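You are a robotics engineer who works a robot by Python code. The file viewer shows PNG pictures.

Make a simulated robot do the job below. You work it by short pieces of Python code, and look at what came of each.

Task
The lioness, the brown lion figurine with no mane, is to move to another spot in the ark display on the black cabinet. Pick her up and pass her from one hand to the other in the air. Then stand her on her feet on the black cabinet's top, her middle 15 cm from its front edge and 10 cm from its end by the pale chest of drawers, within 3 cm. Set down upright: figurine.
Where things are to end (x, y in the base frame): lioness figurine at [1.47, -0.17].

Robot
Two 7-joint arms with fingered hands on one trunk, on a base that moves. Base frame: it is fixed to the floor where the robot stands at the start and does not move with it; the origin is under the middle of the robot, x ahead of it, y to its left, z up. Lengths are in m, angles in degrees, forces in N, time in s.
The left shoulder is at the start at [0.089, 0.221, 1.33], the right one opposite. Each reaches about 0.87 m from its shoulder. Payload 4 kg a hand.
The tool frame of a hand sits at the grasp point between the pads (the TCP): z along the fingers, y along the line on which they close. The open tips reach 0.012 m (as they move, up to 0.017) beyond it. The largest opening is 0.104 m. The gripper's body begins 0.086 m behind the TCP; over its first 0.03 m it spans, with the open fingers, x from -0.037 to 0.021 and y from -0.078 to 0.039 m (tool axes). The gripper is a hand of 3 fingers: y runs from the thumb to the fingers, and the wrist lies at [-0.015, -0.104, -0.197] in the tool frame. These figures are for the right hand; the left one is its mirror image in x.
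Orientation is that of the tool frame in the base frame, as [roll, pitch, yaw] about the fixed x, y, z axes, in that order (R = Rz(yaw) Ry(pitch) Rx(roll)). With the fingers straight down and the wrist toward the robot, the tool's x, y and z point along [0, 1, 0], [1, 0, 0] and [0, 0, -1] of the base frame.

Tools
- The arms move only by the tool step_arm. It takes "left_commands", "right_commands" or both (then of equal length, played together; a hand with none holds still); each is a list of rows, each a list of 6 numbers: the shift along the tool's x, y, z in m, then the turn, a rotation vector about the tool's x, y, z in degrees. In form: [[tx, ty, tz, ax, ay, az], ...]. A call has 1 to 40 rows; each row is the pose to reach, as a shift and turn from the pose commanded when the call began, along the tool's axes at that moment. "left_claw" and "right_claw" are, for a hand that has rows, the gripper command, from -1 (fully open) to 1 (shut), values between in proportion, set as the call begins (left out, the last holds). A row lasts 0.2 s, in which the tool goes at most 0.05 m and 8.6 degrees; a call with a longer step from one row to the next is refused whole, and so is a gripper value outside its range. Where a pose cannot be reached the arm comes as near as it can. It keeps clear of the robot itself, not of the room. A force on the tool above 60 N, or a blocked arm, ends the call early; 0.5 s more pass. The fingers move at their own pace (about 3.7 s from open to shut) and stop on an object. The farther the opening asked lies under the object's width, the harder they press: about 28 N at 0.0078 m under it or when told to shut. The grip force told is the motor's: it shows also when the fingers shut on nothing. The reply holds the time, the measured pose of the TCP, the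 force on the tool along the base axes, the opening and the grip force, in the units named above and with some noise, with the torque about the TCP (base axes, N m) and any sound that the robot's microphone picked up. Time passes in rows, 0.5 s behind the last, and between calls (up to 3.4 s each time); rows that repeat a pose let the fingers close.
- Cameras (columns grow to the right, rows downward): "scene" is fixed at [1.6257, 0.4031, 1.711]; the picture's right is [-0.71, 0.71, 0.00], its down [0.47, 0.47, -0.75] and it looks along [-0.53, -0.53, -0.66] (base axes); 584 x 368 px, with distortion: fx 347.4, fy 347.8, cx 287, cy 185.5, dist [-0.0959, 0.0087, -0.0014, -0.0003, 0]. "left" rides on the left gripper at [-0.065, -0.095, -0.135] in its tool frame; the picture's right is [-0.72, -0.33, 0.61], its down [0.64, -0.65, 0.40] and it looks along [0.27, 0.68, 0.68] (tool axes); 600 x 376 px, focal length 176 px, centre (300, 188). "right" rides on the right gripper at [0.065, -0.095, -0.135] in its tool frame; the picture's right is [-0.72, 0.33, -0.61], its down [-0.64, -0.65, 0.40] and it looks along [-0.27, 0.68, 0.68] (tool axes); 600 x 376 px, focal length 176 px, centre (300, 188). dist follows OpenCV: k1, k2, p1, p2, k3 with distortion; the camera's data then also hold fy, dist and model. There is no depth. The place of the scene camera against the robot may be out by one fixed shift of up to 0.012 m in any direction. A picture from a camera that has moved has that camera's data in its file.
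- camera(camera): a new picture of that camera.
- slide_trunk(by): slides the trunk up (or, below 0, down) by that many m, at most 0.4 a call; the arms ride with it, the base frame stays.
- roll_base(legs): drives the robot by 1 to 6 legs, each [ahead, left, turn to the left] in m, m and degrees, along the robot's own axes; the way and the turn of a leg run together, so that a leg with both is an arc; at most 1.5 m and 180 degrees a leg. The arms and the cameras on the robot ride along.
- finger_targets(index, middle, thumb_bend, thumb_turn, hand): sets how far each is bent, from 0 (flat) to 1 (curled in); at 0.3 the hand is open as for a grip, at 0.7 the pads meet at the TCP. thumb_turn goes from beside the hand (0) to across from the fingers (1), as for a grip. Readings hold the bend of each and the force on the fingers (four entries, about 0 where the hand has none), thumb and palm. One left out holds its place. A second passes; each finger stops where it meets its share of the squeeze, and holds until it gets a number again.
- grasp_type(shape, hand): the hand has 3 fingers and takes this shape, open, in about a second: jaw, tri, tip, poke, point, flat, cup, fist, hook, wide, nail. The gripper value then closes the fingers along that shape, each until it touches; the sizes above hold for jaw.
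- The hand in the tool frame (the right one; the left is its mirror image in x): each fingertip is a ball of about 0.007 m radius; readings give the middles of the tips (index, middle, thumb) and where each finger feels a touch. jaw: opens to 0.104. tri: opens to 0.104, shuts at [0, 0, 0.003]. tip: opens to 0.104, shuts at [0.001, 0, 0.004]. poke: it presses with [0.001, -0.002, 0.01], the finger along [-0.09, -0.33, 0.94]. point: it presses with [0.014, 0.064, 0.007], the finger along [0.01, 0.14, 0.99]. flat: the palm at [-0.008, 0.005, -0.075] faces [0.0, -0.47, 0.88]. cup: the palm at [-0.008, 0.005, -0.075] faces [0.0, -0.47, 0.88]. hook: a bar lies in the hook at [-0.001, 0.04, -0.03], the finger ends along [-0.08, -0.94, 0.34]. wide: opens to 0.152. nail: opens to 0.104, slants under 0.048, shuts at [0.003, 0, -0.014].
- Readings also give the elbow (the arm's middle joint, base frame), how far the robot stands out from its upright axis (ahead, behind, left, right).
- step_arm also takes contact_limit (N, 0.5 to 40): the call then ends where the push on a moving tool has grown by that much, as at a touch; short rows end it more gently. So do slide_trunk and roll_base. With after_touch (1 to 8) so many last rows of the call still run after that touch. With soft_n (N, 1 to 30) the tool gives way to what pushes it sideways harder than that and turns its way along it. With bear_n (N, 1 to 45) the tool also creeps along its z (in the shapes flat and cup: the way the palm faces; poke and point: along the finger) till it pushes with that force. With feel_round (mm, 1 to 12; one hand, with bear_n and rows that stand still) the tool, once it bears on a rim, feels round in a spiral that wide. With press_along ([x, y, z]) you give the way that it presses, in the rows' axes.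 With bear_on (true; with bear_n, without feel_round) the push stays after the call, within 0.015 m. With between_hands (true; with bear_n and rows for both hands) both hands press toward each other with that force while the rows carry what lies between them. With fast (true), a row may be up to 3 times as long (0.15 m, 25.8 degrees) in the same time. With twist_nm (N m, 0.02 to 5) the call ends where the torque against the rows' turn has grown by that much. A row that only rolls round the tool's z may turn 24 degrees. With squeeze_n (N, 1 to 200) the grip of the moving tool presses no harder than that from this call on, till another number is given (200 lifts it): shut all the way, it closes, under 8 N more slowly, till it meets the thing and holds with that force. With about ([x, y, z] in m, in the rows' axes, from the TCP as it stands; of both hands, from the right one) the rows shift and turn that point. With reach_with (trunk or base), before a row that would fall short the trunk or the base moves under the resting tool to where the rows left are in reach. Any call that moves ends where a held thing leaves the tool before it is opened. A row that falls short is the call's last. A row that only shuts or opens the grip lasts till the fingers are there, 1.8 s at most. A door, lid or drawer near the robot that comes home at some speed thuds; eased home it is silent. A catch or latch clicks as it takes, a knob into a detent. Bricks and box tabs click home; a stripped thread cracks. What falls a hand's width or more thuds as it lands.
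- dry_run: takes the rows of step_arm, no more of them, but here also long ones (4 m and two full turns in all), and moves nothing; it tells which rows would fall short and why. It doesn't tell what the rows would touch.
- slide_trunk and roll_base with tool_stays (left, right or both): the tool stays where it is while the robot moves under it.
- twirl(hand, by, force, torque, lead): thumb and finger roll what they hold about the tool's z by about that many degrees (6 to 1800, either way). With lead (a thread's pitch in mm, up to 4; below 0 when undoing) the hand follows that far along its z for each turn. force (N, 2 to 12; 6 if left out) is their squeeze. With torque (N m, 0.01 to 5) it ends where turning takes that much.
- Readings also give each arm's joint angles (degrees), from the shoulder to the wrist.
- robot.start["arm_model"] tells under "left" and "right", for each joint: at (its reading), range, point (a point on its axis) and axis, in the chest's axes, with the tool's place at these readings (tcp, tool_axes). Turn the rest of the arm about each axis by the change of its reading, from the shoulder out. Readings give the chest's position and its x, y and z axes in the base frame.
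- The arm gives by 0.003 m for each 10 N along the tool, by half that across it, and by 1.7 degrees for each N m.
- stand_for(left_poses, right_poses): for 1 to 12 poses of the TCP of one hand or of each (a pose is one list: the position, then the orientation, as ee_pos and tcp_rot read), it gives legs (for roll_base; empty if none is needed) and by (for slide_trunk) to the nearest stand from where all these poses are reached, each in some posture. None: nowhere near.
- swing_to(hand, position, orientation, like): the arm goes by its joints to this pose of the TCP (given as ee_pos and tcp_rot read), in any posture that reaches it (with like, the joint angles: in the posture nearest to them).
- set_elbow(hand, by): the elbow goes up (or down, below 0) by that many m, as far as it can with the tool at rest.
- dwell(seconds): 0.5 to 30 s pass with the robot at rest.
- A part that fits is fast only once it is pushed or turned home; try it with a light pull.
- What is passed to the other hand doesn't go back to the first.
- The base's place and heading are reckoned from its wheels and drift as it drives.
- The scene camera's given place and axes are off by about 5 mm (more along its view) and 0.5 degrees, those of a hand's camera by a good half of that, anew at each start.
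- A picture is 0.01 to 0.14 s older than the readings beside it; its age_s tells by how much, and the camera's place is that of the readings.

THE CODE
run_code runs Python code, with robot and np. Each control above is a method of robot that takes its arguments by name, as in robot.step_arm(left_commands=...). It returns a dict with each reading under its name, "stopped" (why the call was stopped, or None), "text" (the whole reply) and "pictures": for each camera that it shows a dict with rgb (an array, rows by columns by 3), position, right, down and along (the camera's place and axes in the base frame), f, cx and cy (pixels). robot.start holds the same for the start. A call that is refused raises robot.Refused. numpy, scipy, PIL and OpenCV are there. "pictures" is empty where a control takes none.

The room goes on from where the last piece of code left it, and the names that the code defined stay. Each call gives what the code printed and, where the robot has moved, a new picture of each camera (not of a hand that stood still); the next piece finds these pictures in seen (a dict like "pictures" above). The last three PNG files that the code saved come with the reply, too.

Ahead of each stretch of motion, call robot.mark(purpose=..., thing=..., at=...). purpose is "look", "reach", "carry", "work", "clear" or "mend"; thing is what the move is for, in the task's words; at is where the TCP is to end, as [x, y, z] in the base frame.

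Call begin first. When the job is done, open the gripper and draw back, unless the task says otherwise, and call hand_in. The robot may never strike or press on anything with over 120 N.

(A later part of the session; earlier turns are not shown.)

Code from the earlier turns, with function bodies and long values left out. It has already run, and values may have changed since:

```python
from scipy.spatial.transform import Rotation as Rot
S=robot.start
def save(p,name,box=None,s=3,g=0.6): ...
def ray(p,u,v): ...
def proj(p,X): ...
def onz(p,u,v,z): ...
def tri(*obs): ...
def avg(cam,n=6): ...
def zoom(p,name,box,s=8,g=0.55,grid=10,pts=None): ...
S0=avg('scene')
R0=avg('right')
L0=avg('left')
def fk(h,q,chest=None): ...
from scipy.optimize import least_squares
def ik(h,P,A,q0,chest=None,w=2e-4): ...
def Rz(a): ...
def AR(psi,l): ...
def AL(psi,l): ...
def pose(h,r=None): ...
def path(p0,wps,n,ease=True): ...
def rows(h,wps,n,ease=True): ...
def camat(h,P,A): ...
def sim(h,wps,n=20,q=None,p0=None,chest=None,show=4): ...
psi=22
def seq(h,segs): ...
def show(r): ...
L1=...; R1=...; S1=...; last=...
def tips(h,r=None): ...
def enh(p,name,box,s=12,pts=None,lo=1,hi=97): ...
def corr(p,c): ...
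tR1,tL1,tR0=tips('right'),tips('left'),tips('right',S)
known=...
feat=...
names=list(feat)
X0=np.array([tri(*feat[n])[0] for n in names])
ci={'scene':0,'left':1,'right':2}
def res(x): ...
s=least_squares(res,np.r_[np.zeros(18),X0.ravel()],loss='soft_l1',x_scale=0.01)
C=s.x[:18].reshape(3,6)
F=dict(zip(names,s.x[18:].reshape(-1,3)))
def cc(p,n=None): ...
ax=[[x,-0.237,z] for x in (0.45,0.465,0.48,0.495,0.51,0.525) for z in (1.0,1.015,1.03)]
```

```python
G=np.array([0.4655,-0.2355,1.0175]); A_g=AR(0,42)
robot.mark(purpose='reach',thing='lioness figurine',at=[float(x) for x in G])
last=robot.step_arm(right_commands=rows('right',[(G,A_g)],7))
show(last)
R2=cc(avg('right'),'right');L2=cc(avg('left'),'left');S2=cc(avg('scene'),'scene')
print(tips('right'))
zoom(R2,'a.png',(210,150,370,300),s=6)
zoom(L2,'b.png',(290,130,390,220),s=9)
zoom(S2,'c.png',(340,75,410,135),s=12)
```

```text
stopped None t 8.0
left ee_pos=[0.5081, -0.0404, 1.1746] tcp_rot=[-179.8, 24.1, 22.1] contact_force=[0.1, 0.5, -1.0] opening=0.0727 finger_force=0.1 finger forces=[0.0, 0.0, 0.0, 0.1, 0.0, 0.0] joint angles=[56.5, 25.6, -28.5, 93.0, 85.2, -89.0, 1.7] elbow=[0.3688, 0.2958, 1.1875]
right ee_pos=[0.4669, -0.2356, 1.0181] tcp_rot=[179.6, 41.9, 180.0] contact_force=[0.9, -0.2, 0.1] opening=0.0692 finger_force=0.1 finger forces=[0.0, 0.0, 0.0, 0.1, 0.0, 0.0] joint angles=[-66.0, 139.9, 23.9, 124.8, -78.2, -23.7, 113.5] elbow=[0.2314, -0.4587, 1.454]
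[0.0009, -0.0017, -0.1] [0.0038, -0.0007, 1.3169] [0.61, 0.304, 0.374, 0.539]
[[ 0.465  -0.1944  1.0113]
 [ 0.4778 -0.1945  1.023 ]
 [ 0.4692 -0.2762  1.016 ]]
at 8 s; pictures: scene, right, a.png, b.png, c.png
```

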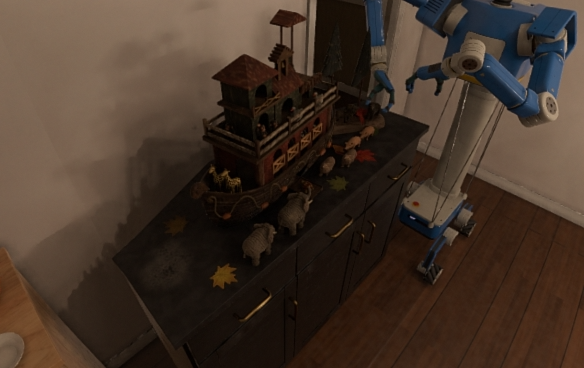

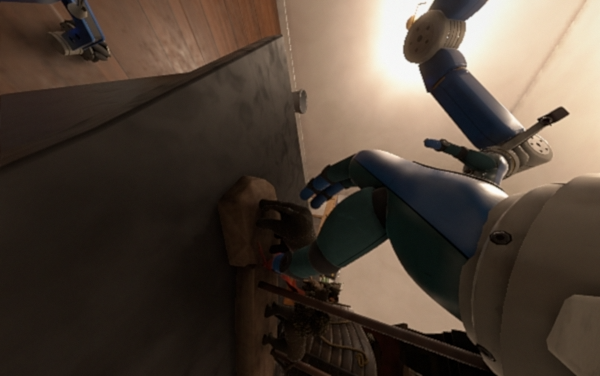

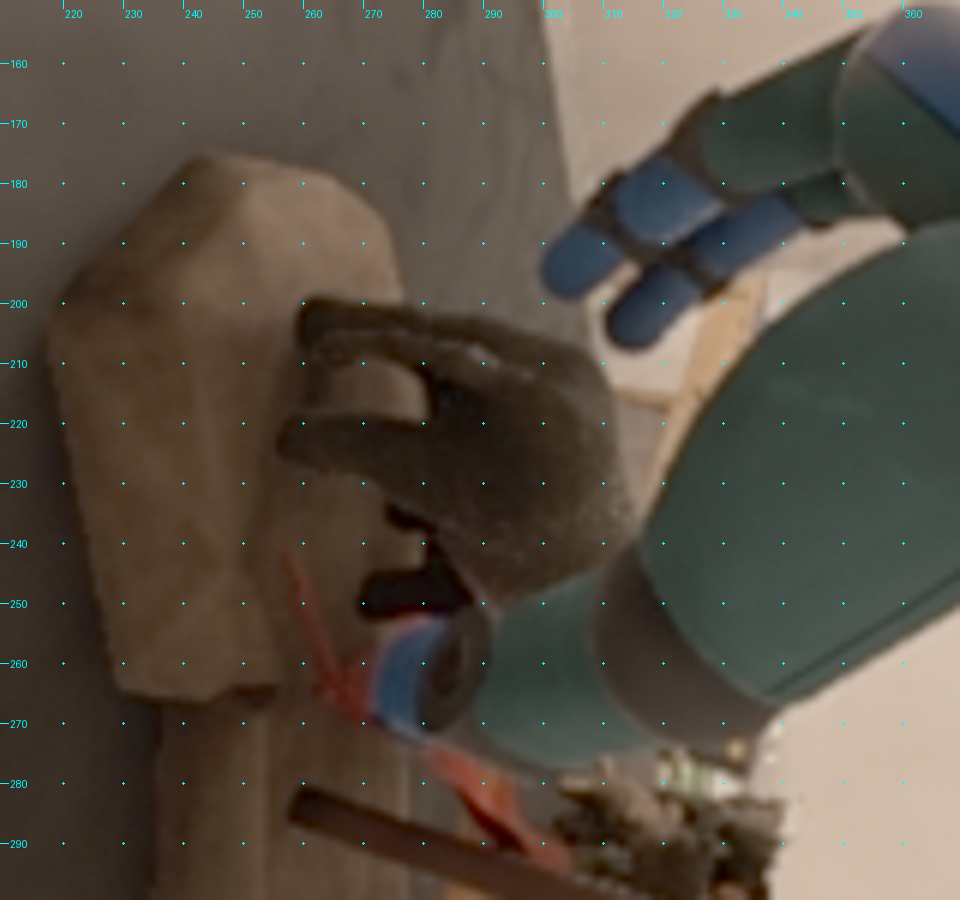

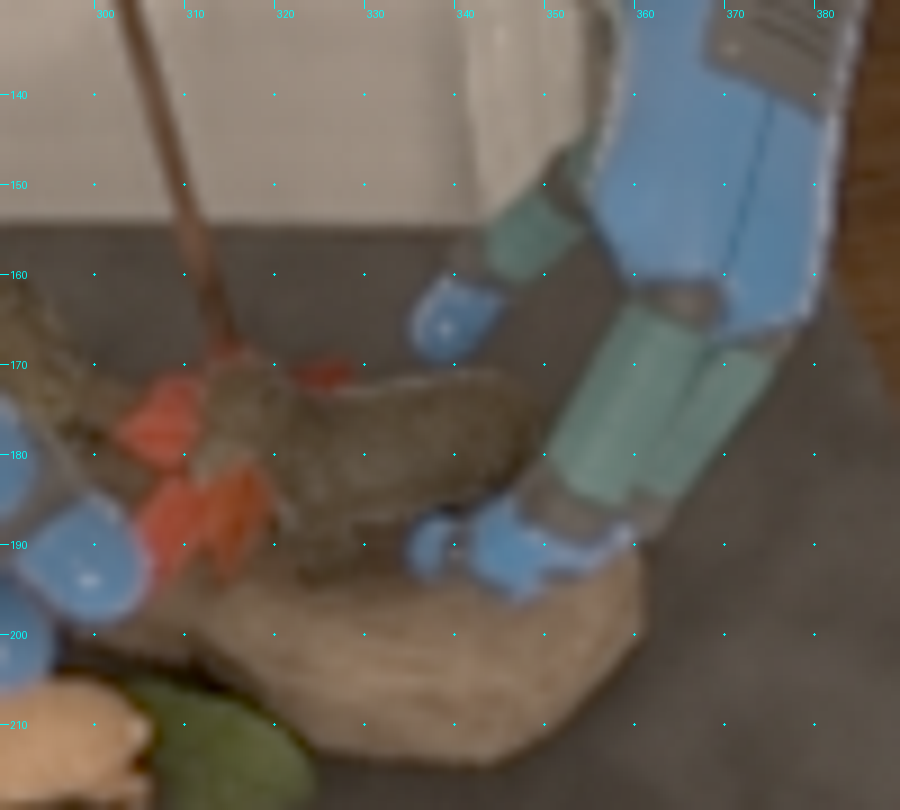

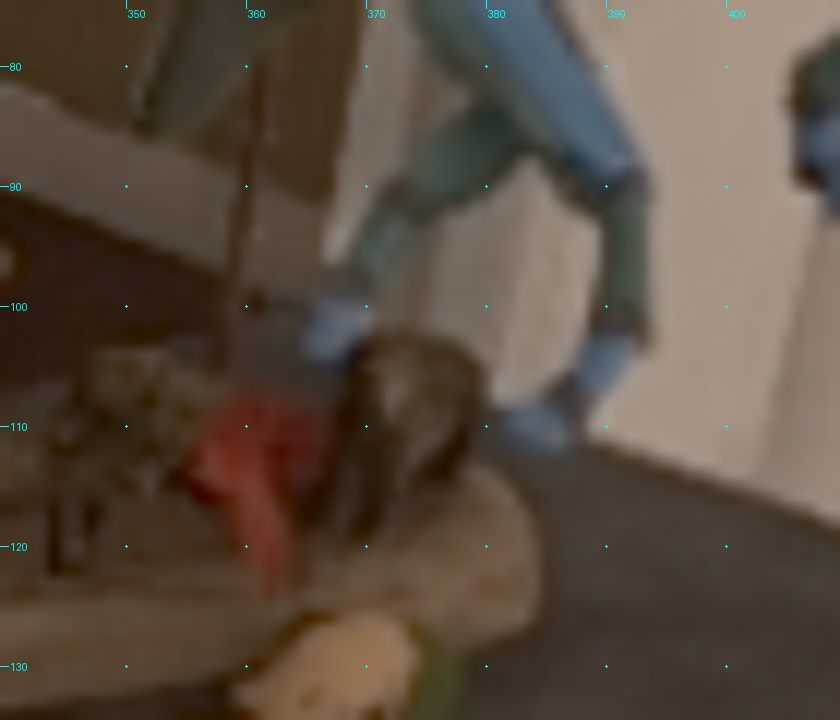

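```python
last=robot.step_arm(right_commands=[[0]*6],right_claw=1,squeeze_n=12)
print(last['text'])
R3=cc(avg('right'),'right');L3=cc(avg('left'),'left')
print(tips('right'))
zoom(R3,'a.png',(210,150,370,300),s=6)
zoom(L3,'b.png',(290,130,390,220),s=9)
```

```text
time: 10.4
left_ee_pos: [0.5079, -0.0405, 1.1746]
left_tcp_rot: [-179.8, 24.1, 22.1]
left_contact_force: [-0.1, 0.3, -0.4]
left_mean force: [0.02, 0.02, -0.14]
left_moment: [0.0, 0.01, -0.01]
left_opening: 0.0727
left_finger_force: 0.1
left_shape: jaw
left_bend: [0.43, 0.43, 0.42, 0.99]
left_finger forces: [0.0, 0.0, 0.0, 0.0, 0.0, 0.0]
left_fingertips: [[-0.0057, 0.0423, 0.0042], [0.0108, 0.0432, 0.0045], [-0.0004, -0.0426, 0.0026]]
left_joint angles: [56.5, 25.6, -28.5, 92.9, 85.2, -89.0, 1.6]
left_elbow: [0.3688, 0.2958, 1.1875]
right_ee_pos: [0.467, -0.2358, 1.0183]
right_tcp_rot: [180.0, 42.1, -179.9]
right_contact_force: [-0.1, -0.2, 0.0]
right_mean force: [-0.17, 0.05, 0.12]
right_moment: [0.02, -0.02, 0.02]
right_opening: 0.0237
right_finger_force: 11.7
right_shape: jaw
right_bend: [0.62, 0.62, 0.59, 1.0]
right_finger forces: [7.2, 4.5, 0.0, 0.1, 11.2, 0.0]
right_fingertips: [[0.0061, 0.0178, 0.0042], [-0.0111, 0.0168, 0.0037], [-0.0003, -0.0233, 0.003]]
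right_touch: [[0.0057, 0.013, 0.0027], [-0.0095, 0.014, 0.0089], [0.0006, -0.0185, 0.0036]]
right_joint angles: [-66.1, 139.8, 24.0, 124.8, -78.3, -23.7, 113.5]
right_elbow: [0.2289, -0.4572, 1.4562]
right joints allow a turn about the tool's z of: [10.0, -20.0]
trunk travel left (down, up): [-0.733, 0.207]
robot x, y, heading: [0.0009, -0.0017, -0.1]
stands out: [0.61, 0.304, 0.374, 0.539]
chest position: [0.0036, -0.0008, 1.3169]
chest axes: [[1.0, 0.0, -0.0025], [0.0, 1.0, 0.001], [0.0025, -0.001, 1.0]]
[[ 0.4653 -0.218   1.0111]
 [ 0.4777 -0.219   1.023 ]
 [ 0.4693 -0.2591  1.0163]]
at 10 s; pictures: scene, right, a.png, b.png
```

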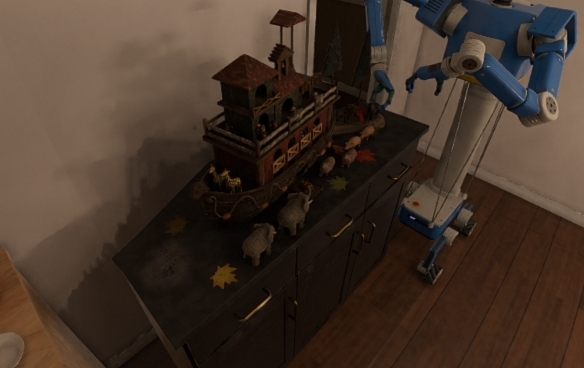

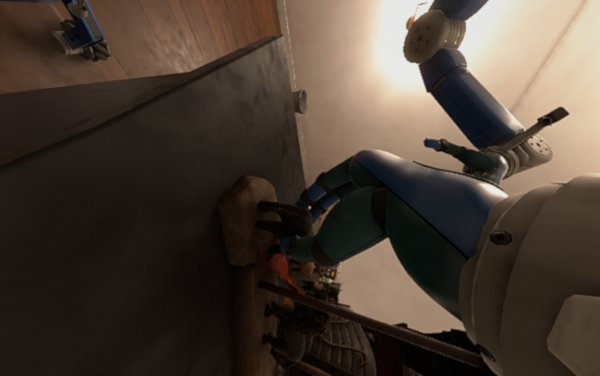

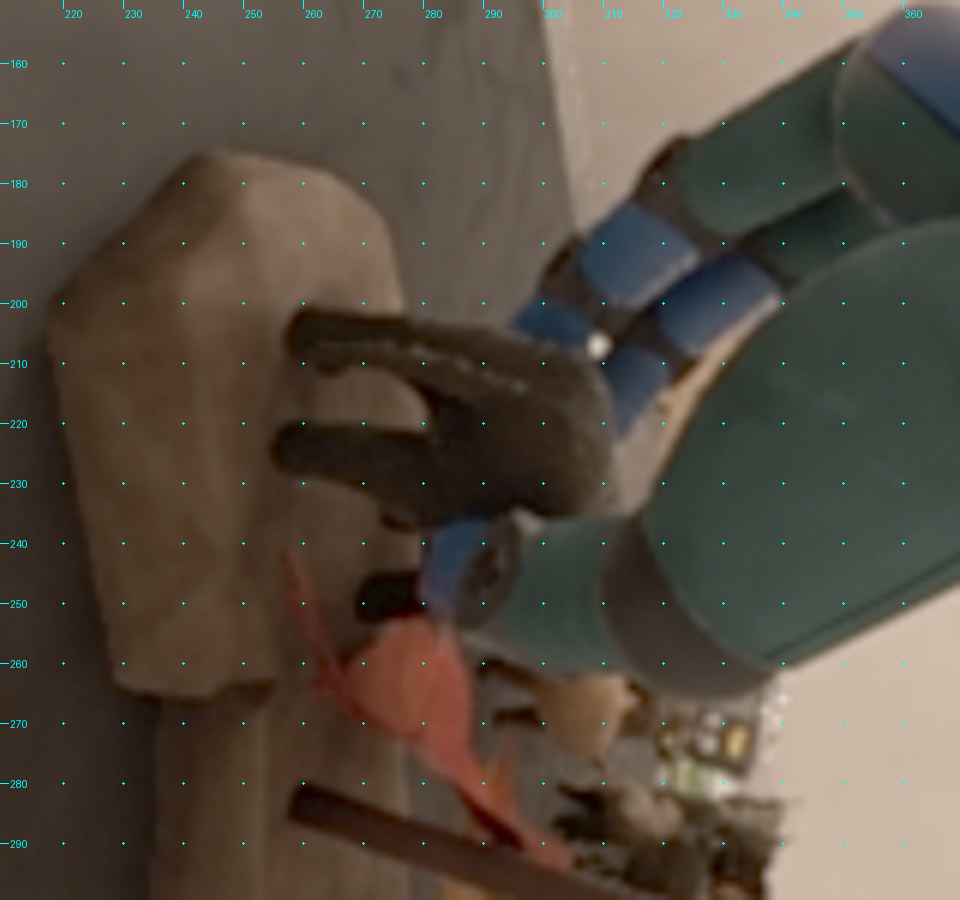

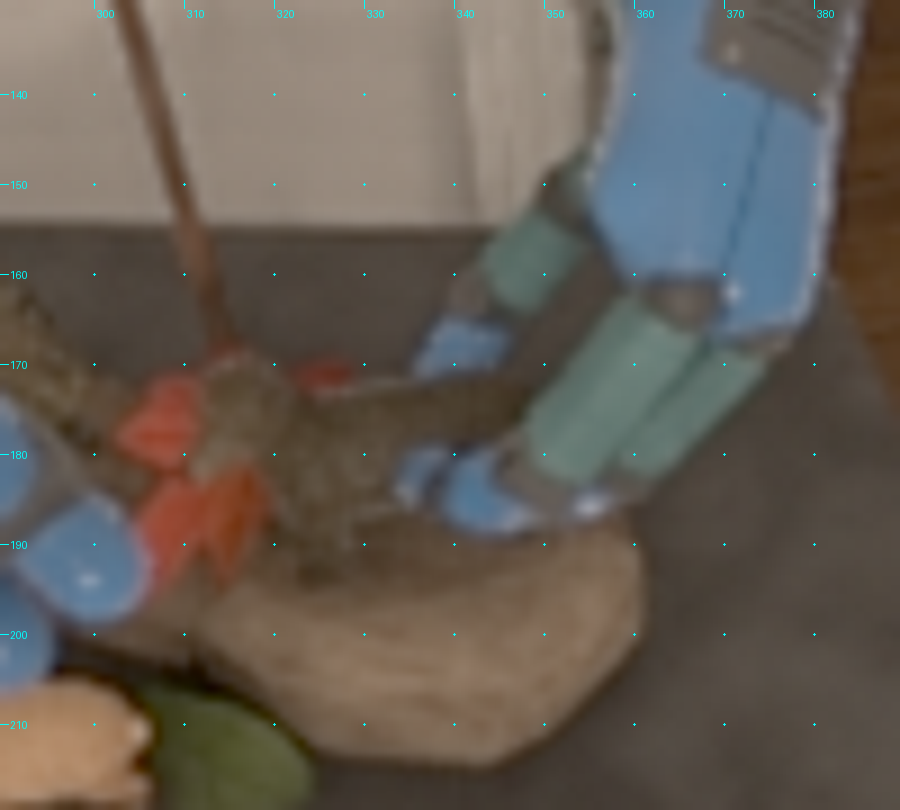

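```python
Pg,Ag=pose('right'); grasp=last
H=np.array([0.428,-0.10,1.085])
wp=[(Pg+[-0.004,0.001,0.04],Ag),(H,AR(psi,42))]
rr=rows('right',wp,16)
d=robot.dry_run(right_commands=rr)['text']; print(d)
if d.startswith('every'):
    robot.mark(purpose='carry',thing='lioness figurine',at=[float(x) for x in H])
    last=robot.step_arm(right_commands=rr)
    show(last)
    R4=cc(avg('right'),'right');L4=cc(avg('left'),'left');S4=cc(avg('scene'),'scene')
    zoom(R4,'a.png',(210,150,370,300),s=6)
    zoom(L4,'b.png',(280,170,440,330),s=6)
    zoom(S4,'c.png',(340,55,450,140),s=10)
```

```text
every row is in reach
right fingertips at the last pose, as now bent (base frame): [[0.42, -0.084, 1.078], [0.432, -0.08, 1.089], [0.439, -0.121, 1.083]]
stopped None t 14.8
left ee_pos=[0.508, -0.0402, 1.1745] tcp_rot=[-179.9, 24.1, 22.0] contact_force=[-0.4, 0.2, -0.3] opening=0.0727 finger_force=0.3 finger forces=[0.1, 0.1, 0.0, 0.0, 0.0, 0.0] joint angles=[56.4, 25.6, -28.6, 93.0, 85.1, -88.9, 1.6] elbow=[0.3652, 0.298, 1.189]
right ee_pos=[0.4277, -0.1007, 1.0857] tcp_rot=[179.7, 42.0, -158.3] contact_force=[-1.1, 0.3, -1.4] opening=0.0225 finger_force=11.7 finger forces=[7.6, 3.4, 0.0, 0.0, 10.9, 0.0] joint angles=[-57.3, 146.5, 34.9, 132.6, -94.2, -14.4, 130.4] elbow=[0.2501, -0.4198, 1.4903]
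right_touch [[0.0053, 0.0134, 0.0034], [-0.0078, 0.0129, 0.0087], [0.0011, -0.0187, 0.0043]]
[0.0009, -0.0017, -0.1] [0.0037, -0.0018, 1.3186] [0.61, 0.304, 0.374, 0.498]
at 15 s; pictures: scene, right, a.png, b.png, c.png
```

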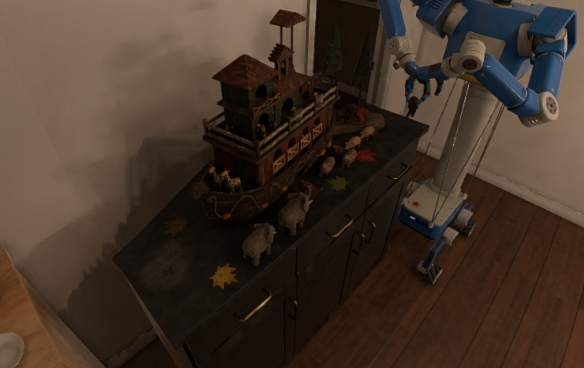

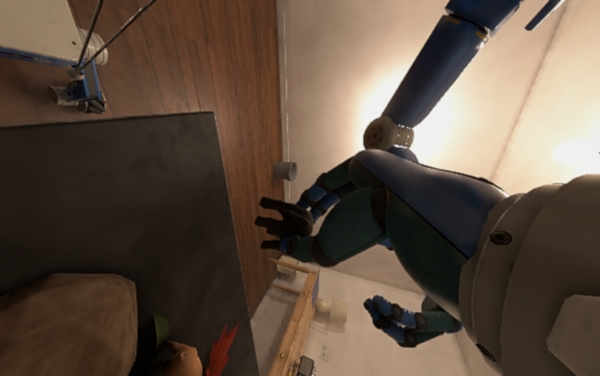

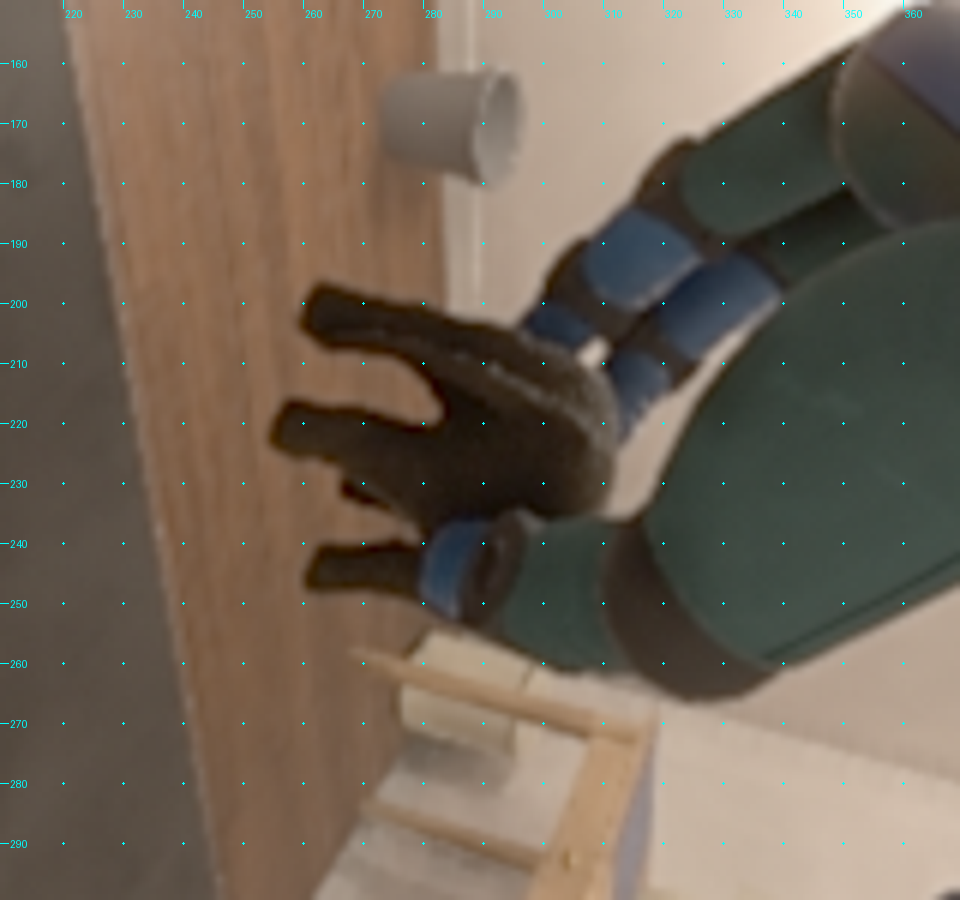

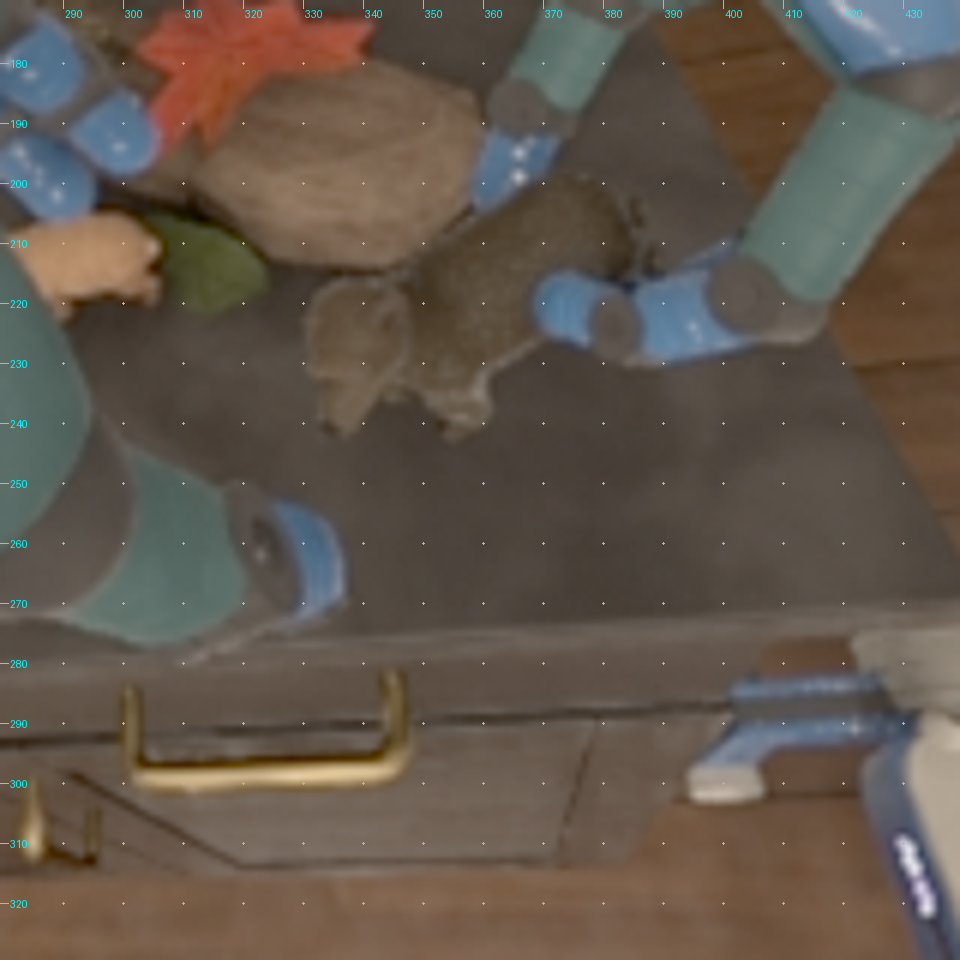

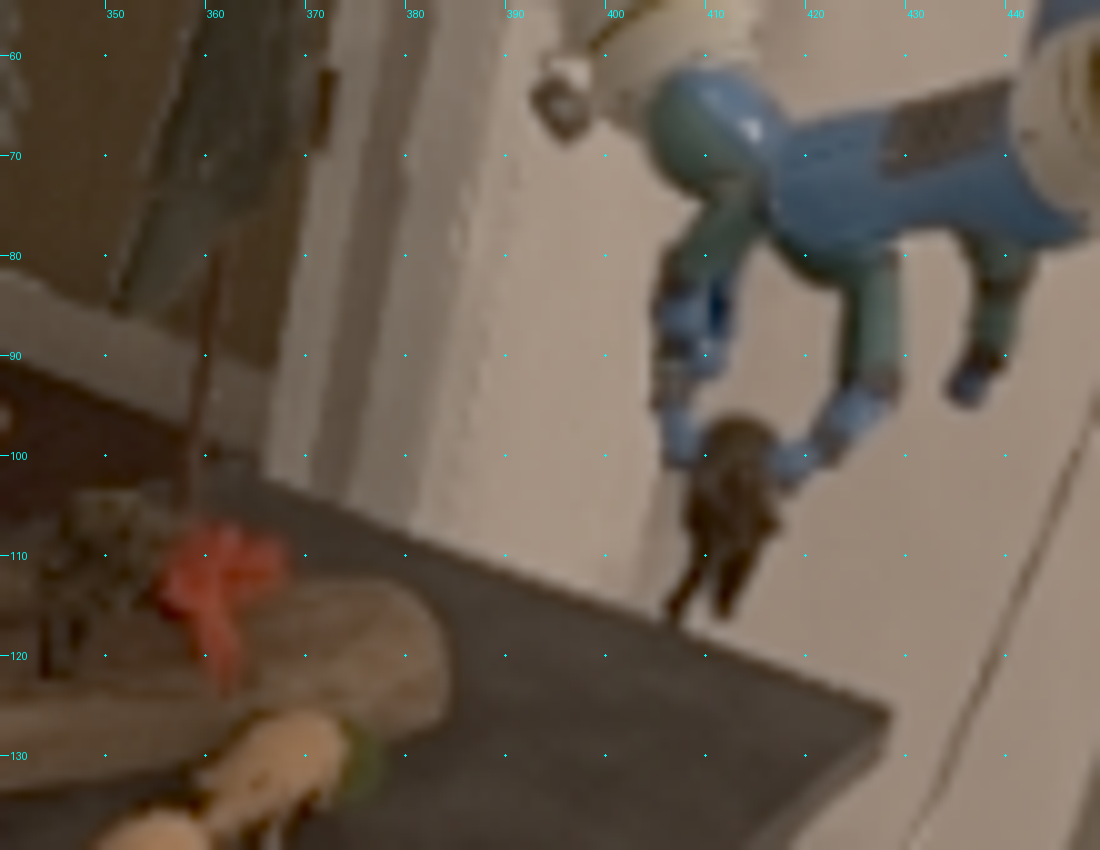

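```python
R0c,R1c,L1c,S0c,L0c=[cc(p) for p in (R0,R1,L1,S0,L0)]
M={'RH':tri((R0c,146,138.5),(R1c,238.3,234),(R2,256.7,223)),
'RF':tri((R0c,173.5,125),(R1c,250.8,255),(R2,270.3,249)),
'LF':tri((L0c,594,209),(L1c,325,193.5),(S0c,370,119.5),(R2,274.7,235.3)),
'tail':tri((R0c,127,137),(R1c,241,218.7),(R2,260.3,203)),
'head':tri((R0c,171,85),(L1c,316,175),(S0c,372,106)),
'nose':tri((L1c,312.5,182.5),(S0c,372.5,111))}
for k,v in M.items(): print(k,v)
M={k:v[0] for k,v in M.items()}
M['grip']=np.array([0.469,-0.2365,1.016])
def fitpose(obs,x0,prior=None):
    def f(x):
        Rm=Rot.from_euler('xyz',x[3:],degrees=True).as_matrix(); r=[]
        for p,n,u,v,w in obs: r+=list(w*(proj(p,x[:3]+Rm@(M[n]-M['grip']))[0]-[u,v]))
        if prior is not None: r+=list((x[:3]+Rm@(M[prior[0]]-M['grip'])-prior[1])/prior[2])
        return np.array(r)
    s=least_squares(f,x0,x_scale=[.01]*3+[5]*3); return s.x,s.fun.round(1)
t=tips('right'); gm=(0.7*t[0]+0.3*t[1]+t[2])/2
obs=[(R4,'RH',255.6,220.5,1),(R4,'RF',261.3,244.5,1),(R4,'LF',267,231,1),(R4,'tail',261,201,1),(L4,'head',339,225,.6),(L4,'nose',336,241,.3),(L4,'LF',356,240.5,.5),(S4,'RF',407,116.3,1),(S4,'LF',411.7,115.8,1),(S4,'head',413.5,100,.5)]
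x4,r=fitpose(obs,np.r_[gm,0,10,22],('grip',gm,0.0015)); print(x4,r,gm)
def T(x,P): return x[:3]+(np.array(P)-M['grip'])@Rot.from_euler('xyz',x[3:],degrees=True).as_matrix().T
ax=[[x,-0.236,z] for x in (0.45,0.465,0.48,0.495,0.51,0.525) for z in (1.016,)]
enh(L4,'a.png',(315,180,405,260),s=11,hi=95,pts=T(x4,ax+list(M.values())))
enh(S4,'b.png',(395,85,430,125),s=20,hi=80,pts=T(x4,list(M.values())))
```

```text
RH (array([ 0.4637, -0.2461,  0.9771]), [0.0004, 0.0005, 0.0008])
RF (array([ 0.5154, -0.2456,  0.978 ]), [0.0008, 0.0011, 0.0008])
LF (array([ 0.5118, -0.2276,  0.9782]), [0.0015, 0.001, 0.0013, 0.0012])
tail (array([ 0.4457, -0.2347,  0.9806]), [0.0008, 0.0005, 0.0006])
head (array([ 0.52  , -0.2267,  1.0467]), [0.0016, 0.0026, 0.0037])
nose (array([ 0.5302, -0.2146,  1.0348]), [0.0044, 0.0044])
[ 0.433  -0.103   1.0828  0.5987 10.8713 22.9957] [-1.1 -0.5  0.   0.3  1.1 -0.4  0.4 -0.4  0.2  0.7  1.1 -0.2 -0.6 -0.7
 -0.9 -1.  -0.7 -0.2  0.4  1.3  1.4 -0.2  0.1] [ 0.4309 -0.1027  1.0827]
at 15 s; pictures: a.png, b.png
```

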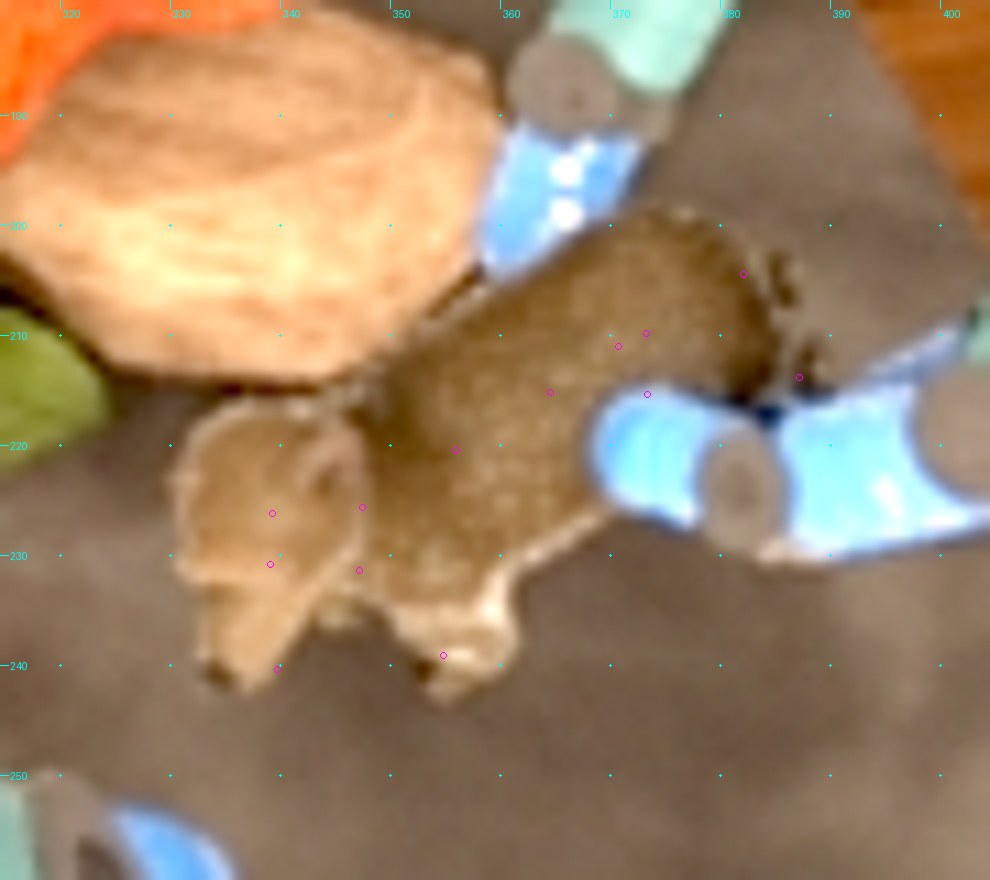

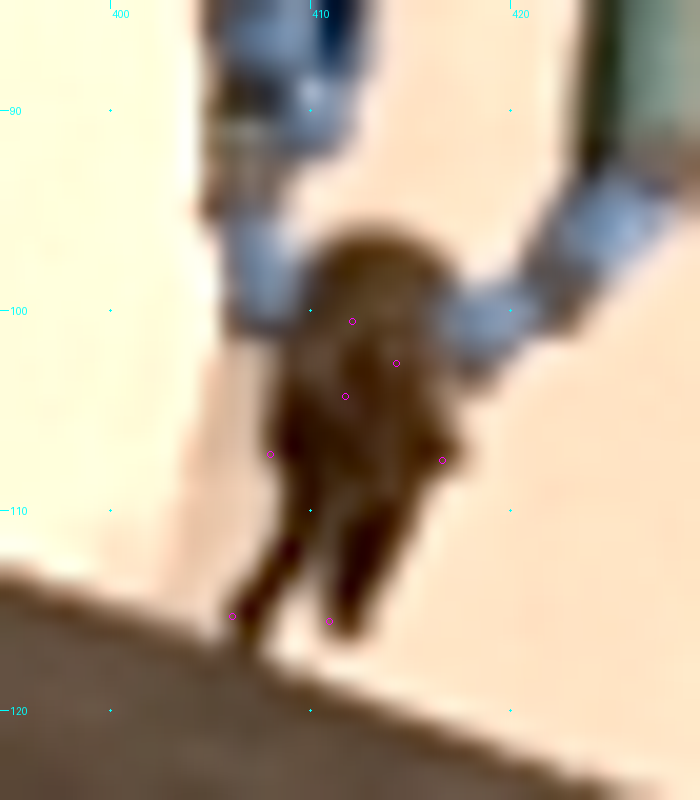

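```python
HL=T(x4,[0.5025,-0.2368,1.018]); A_l=AL(23,24); print(HL)
ll=rows('left',[(HL-0.055*A_l[:,2],A_l),(HL,A_l)],11)
d=robot.dry_run(left_commands=ll)['text']; print(d)
if d.startswith('every'):
    robot.mark(purpose='reach',thing='lioness figurine',at=[float(x) for x in HL])
    last=robot.step_arm(left_commands=ll)
    show(last); print(tips('left'),tips('right'))
    R5=cc(avg('right'),'right');L5=cc(avg('left'),'left');S5=cc(avg('scene'),'scene')
    zoom(R5,'a.png',(210,150,370,300),s=6,pts=T(x4,list(M.values())))
    zoom(L5,'b.png',(260,150,420,300),s=6,pts=T(x4,ax+list(M.values())))
    zoom(S5,'c.png',(370,65,450,140),s=11)
```

```text
[ 0.4638 -0.0903  1.0785]
every row is in reach
left fingertips at the last pose, as now bent (base frame): [[0.475, -0.132, 1.077], [0.489, -0.127, 1.07], [0.447, -0.052, 1.075]]
stopped None t 17.4
left ee_pos=[0.4643, -0.0907, 1.0772] tcp_rot=[179.9, 24.0, 22.8] contact_force=[-0.2, 0.4, -0.8] opening=0.0727 finger_force=0.0 finger forces=[0.0, 0.0, 0.1, 0.0, 0.1, 0.0] joint angles=[46.8, 21.1, -37.6, 98.4, 74.4, -79.3, 3.6] elbow=[0.3334, 0.2858, 1.132]
right ee_pos=[0.4277, -0.1008, 1.0857] tcp_rot=[179.7, 42.0, -158.3] contact_force=[0.0, -0.5, -1.1] opening=0.0224 finger_force=11.6 finger forces=[7.5, 3.7, 0.0, 0.0, 10.9, 0.0] joint angles=[-57.3, 146.5, 34.9, 132.6, -94.3, -14.4, 130.5] elbow=[0.2501, -0.4198, 1.4903]
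right_touch [[0.0056, 0.0128, 0.003], [-0.0063, 0.0125, 0.0091], [0.0009, -0.0179, 0.0042]]
[0.0009, -0.0017, -0.1] [0.0034, -0.0019, 1.3186] [0.562, 0.304, 0.357, 0.498]
[[ 0.4743 -0.1324  1.0757]
 [ 0.4885 -0.1274  1.0688]
 [ 0.4465 -0.052   1.0749]] [[ 0.4195 -0.0849  1.0786]
 [ 0.4324 -0.0817  1.0895]
 [ 0.4374 -0.1217  1.0826]]
at 17 s; pictures: scene, left, a.png, b.png, c.png
```

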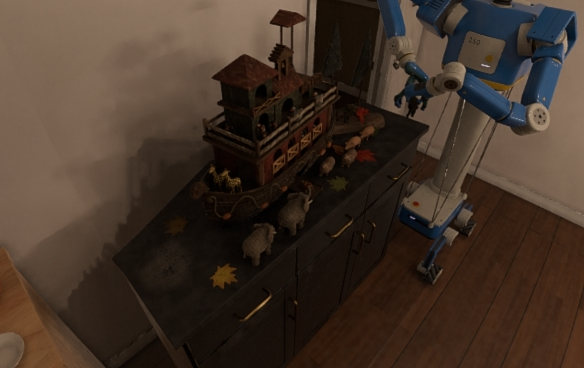

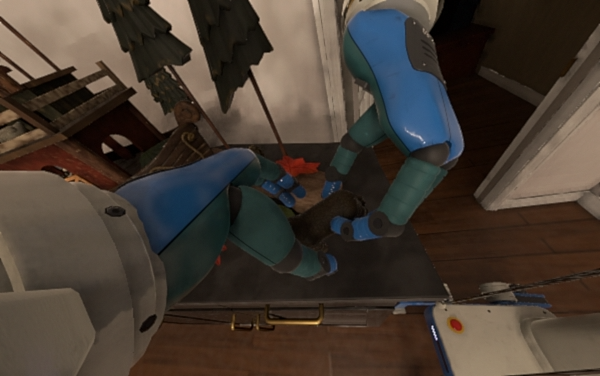

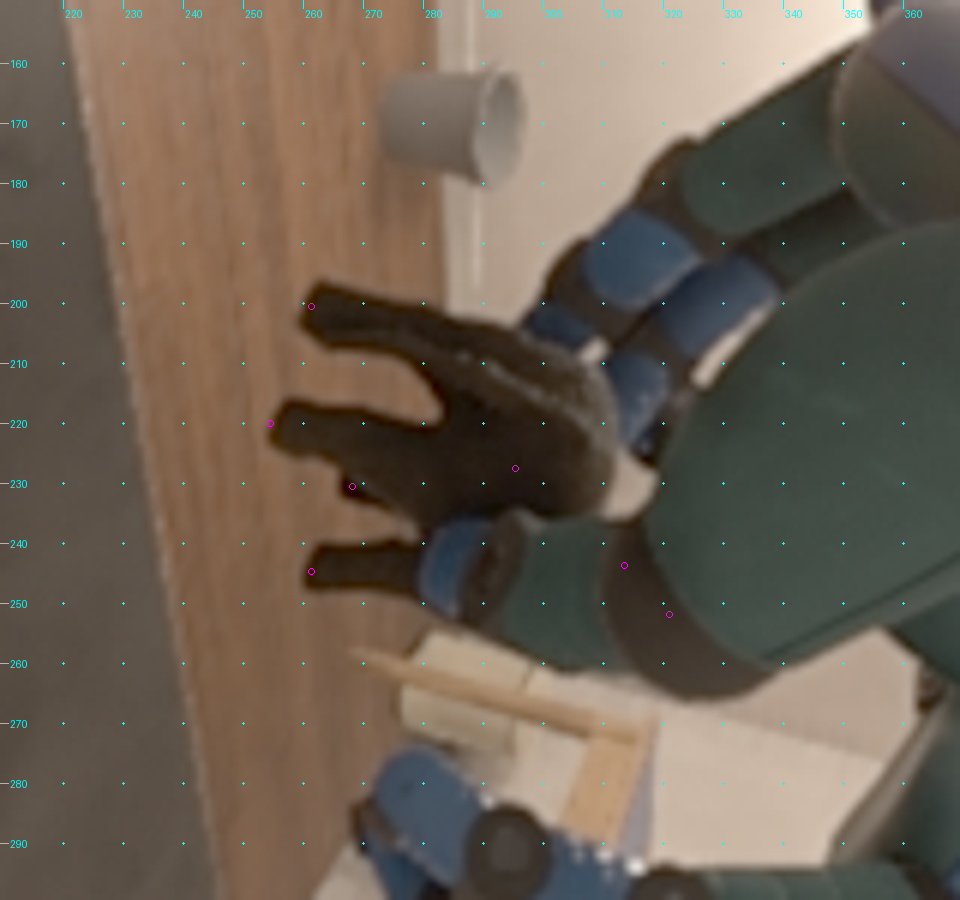

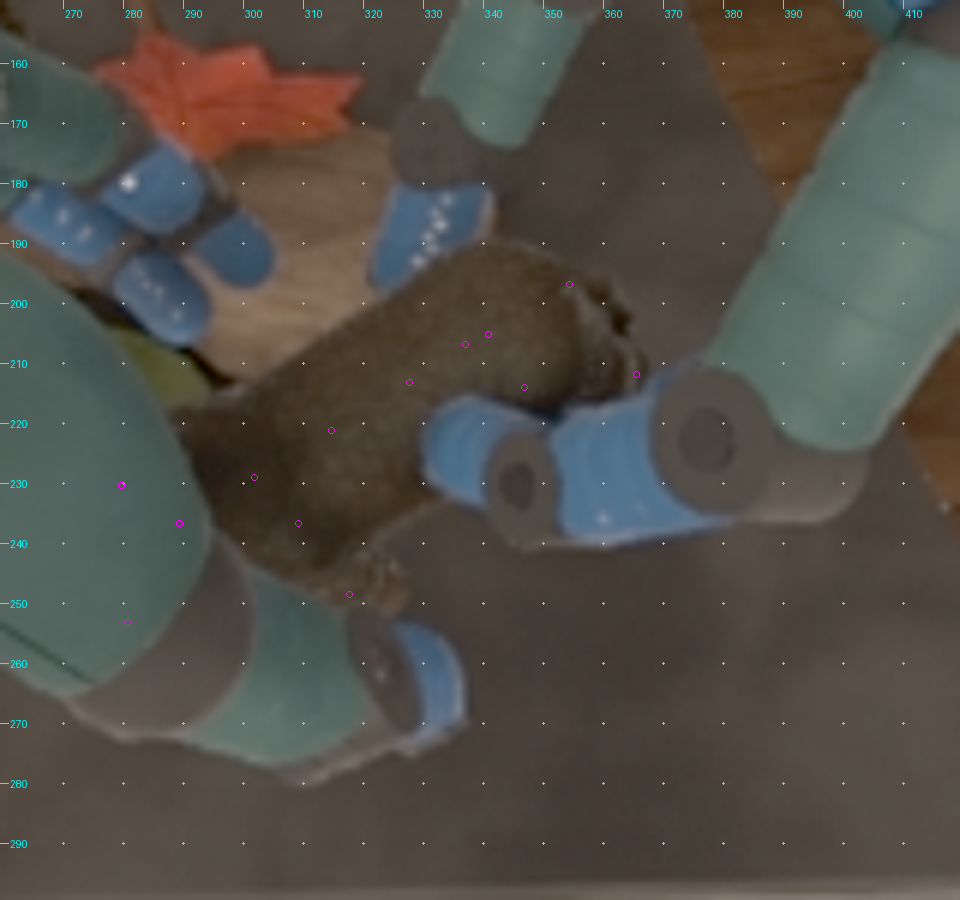

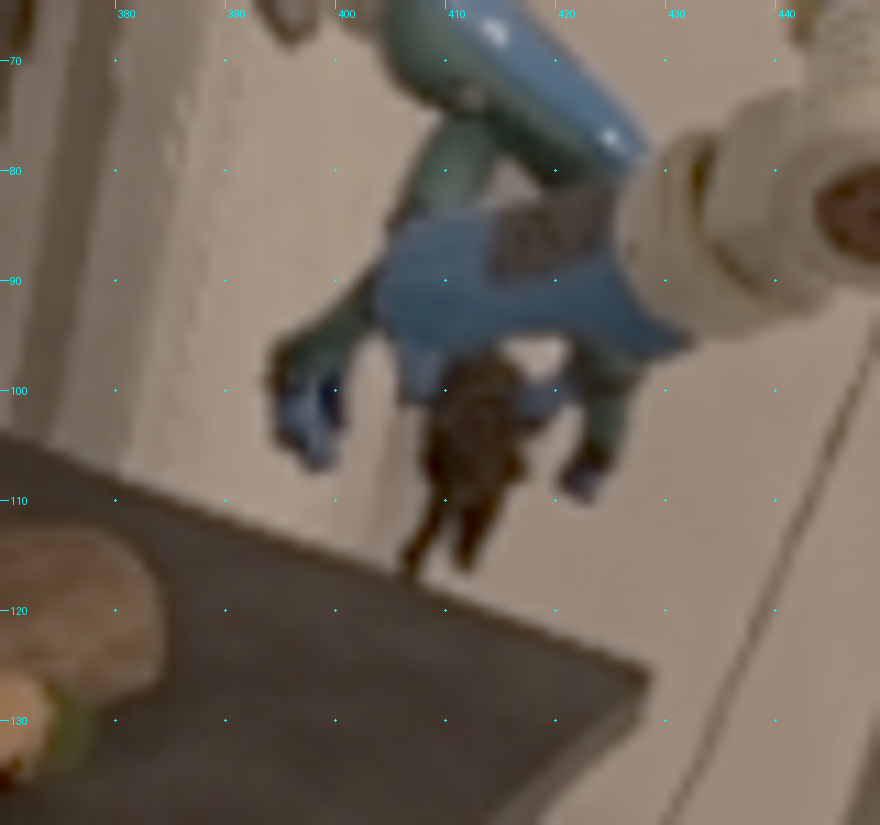

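```python
last=robot.step_arm(left_commands=[[0]*6],left_claw=1,squeeze_n=16)
show(last); print(last['left_fingertips'],last.get('left_mean force'),last.get('right_mean force'))
R6=cc(avg('right'),'right');L6=cc(avg('left'),'left');S6=cc(avg('scene'),'scene')
zoom(R6,'a.png',(210,150,370,300),s=6,pts=T(x4,list(M.values())))
zoom(L6,'b.png',(260,150,420,300),s=6,pts=T(x4,ax+list(M.values())))
zoom(S6,'c.png',(370,65,450,140),s=11)
```

```text
stopped None t 20.3
left ee_pos=[0.4646, -0.091, 1.0775] tcp_rot=[179.9, 24.0, 23.1] contact_force=[-0.4, -1.3, 1.6] opening=0.0209 finger_force=15.9 finger forces=[12.5, 4.9, 0.0, 0.0, 15.6, 0.0] joint angles=[46.8, 21.0, -37.6, 98.4, 74.4, -79.3, 3.8] elbow=[0.3334, 0.2858, 1.132]
right ee_pos=[0.4277, -0.1007, 1.0855] tcp_rot=[179.5, 41.9, -158.4] contact_force=[-0.5, 1.9, -1.7] opening=0.0219 finger_force=12.1 finger forces=[8.3, 4.4, 0.0, 0.0, 11.0, 0.0] joint angles=[-57.4, 146.5, 35.0, 132.6, -94.1, -14.5, 130.3] elbow=[0.2501, -0.4198, 1.4903]
left_touch [[-0.006, 0.0119, 0.0059], [0.0103, 0.0089, 0.0032], [0.0009, -0.0222, 0.003]]
right_touch [[0.0068, 0.0141, 0.0032], [-0.0072, 0.0122, 0.0084], [0.0024, -0.0179, 0.0037]]
[0.0009, -0.0017, -0.1] [0.0035, -0.002, 1.3186] [0.562, 0.304, 0.357, 0.499]
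[[-0.0063, 0.0162, 0.0056], [0.0106, 0.0136, 0.0041], [-0.0004, -0.0269, 0.003]] [0.15, -0.14, 0.26] [-0.18, 0.21, -1.35]
at 20 s; pictures: scene, left, a.png, b.png, c.png
```

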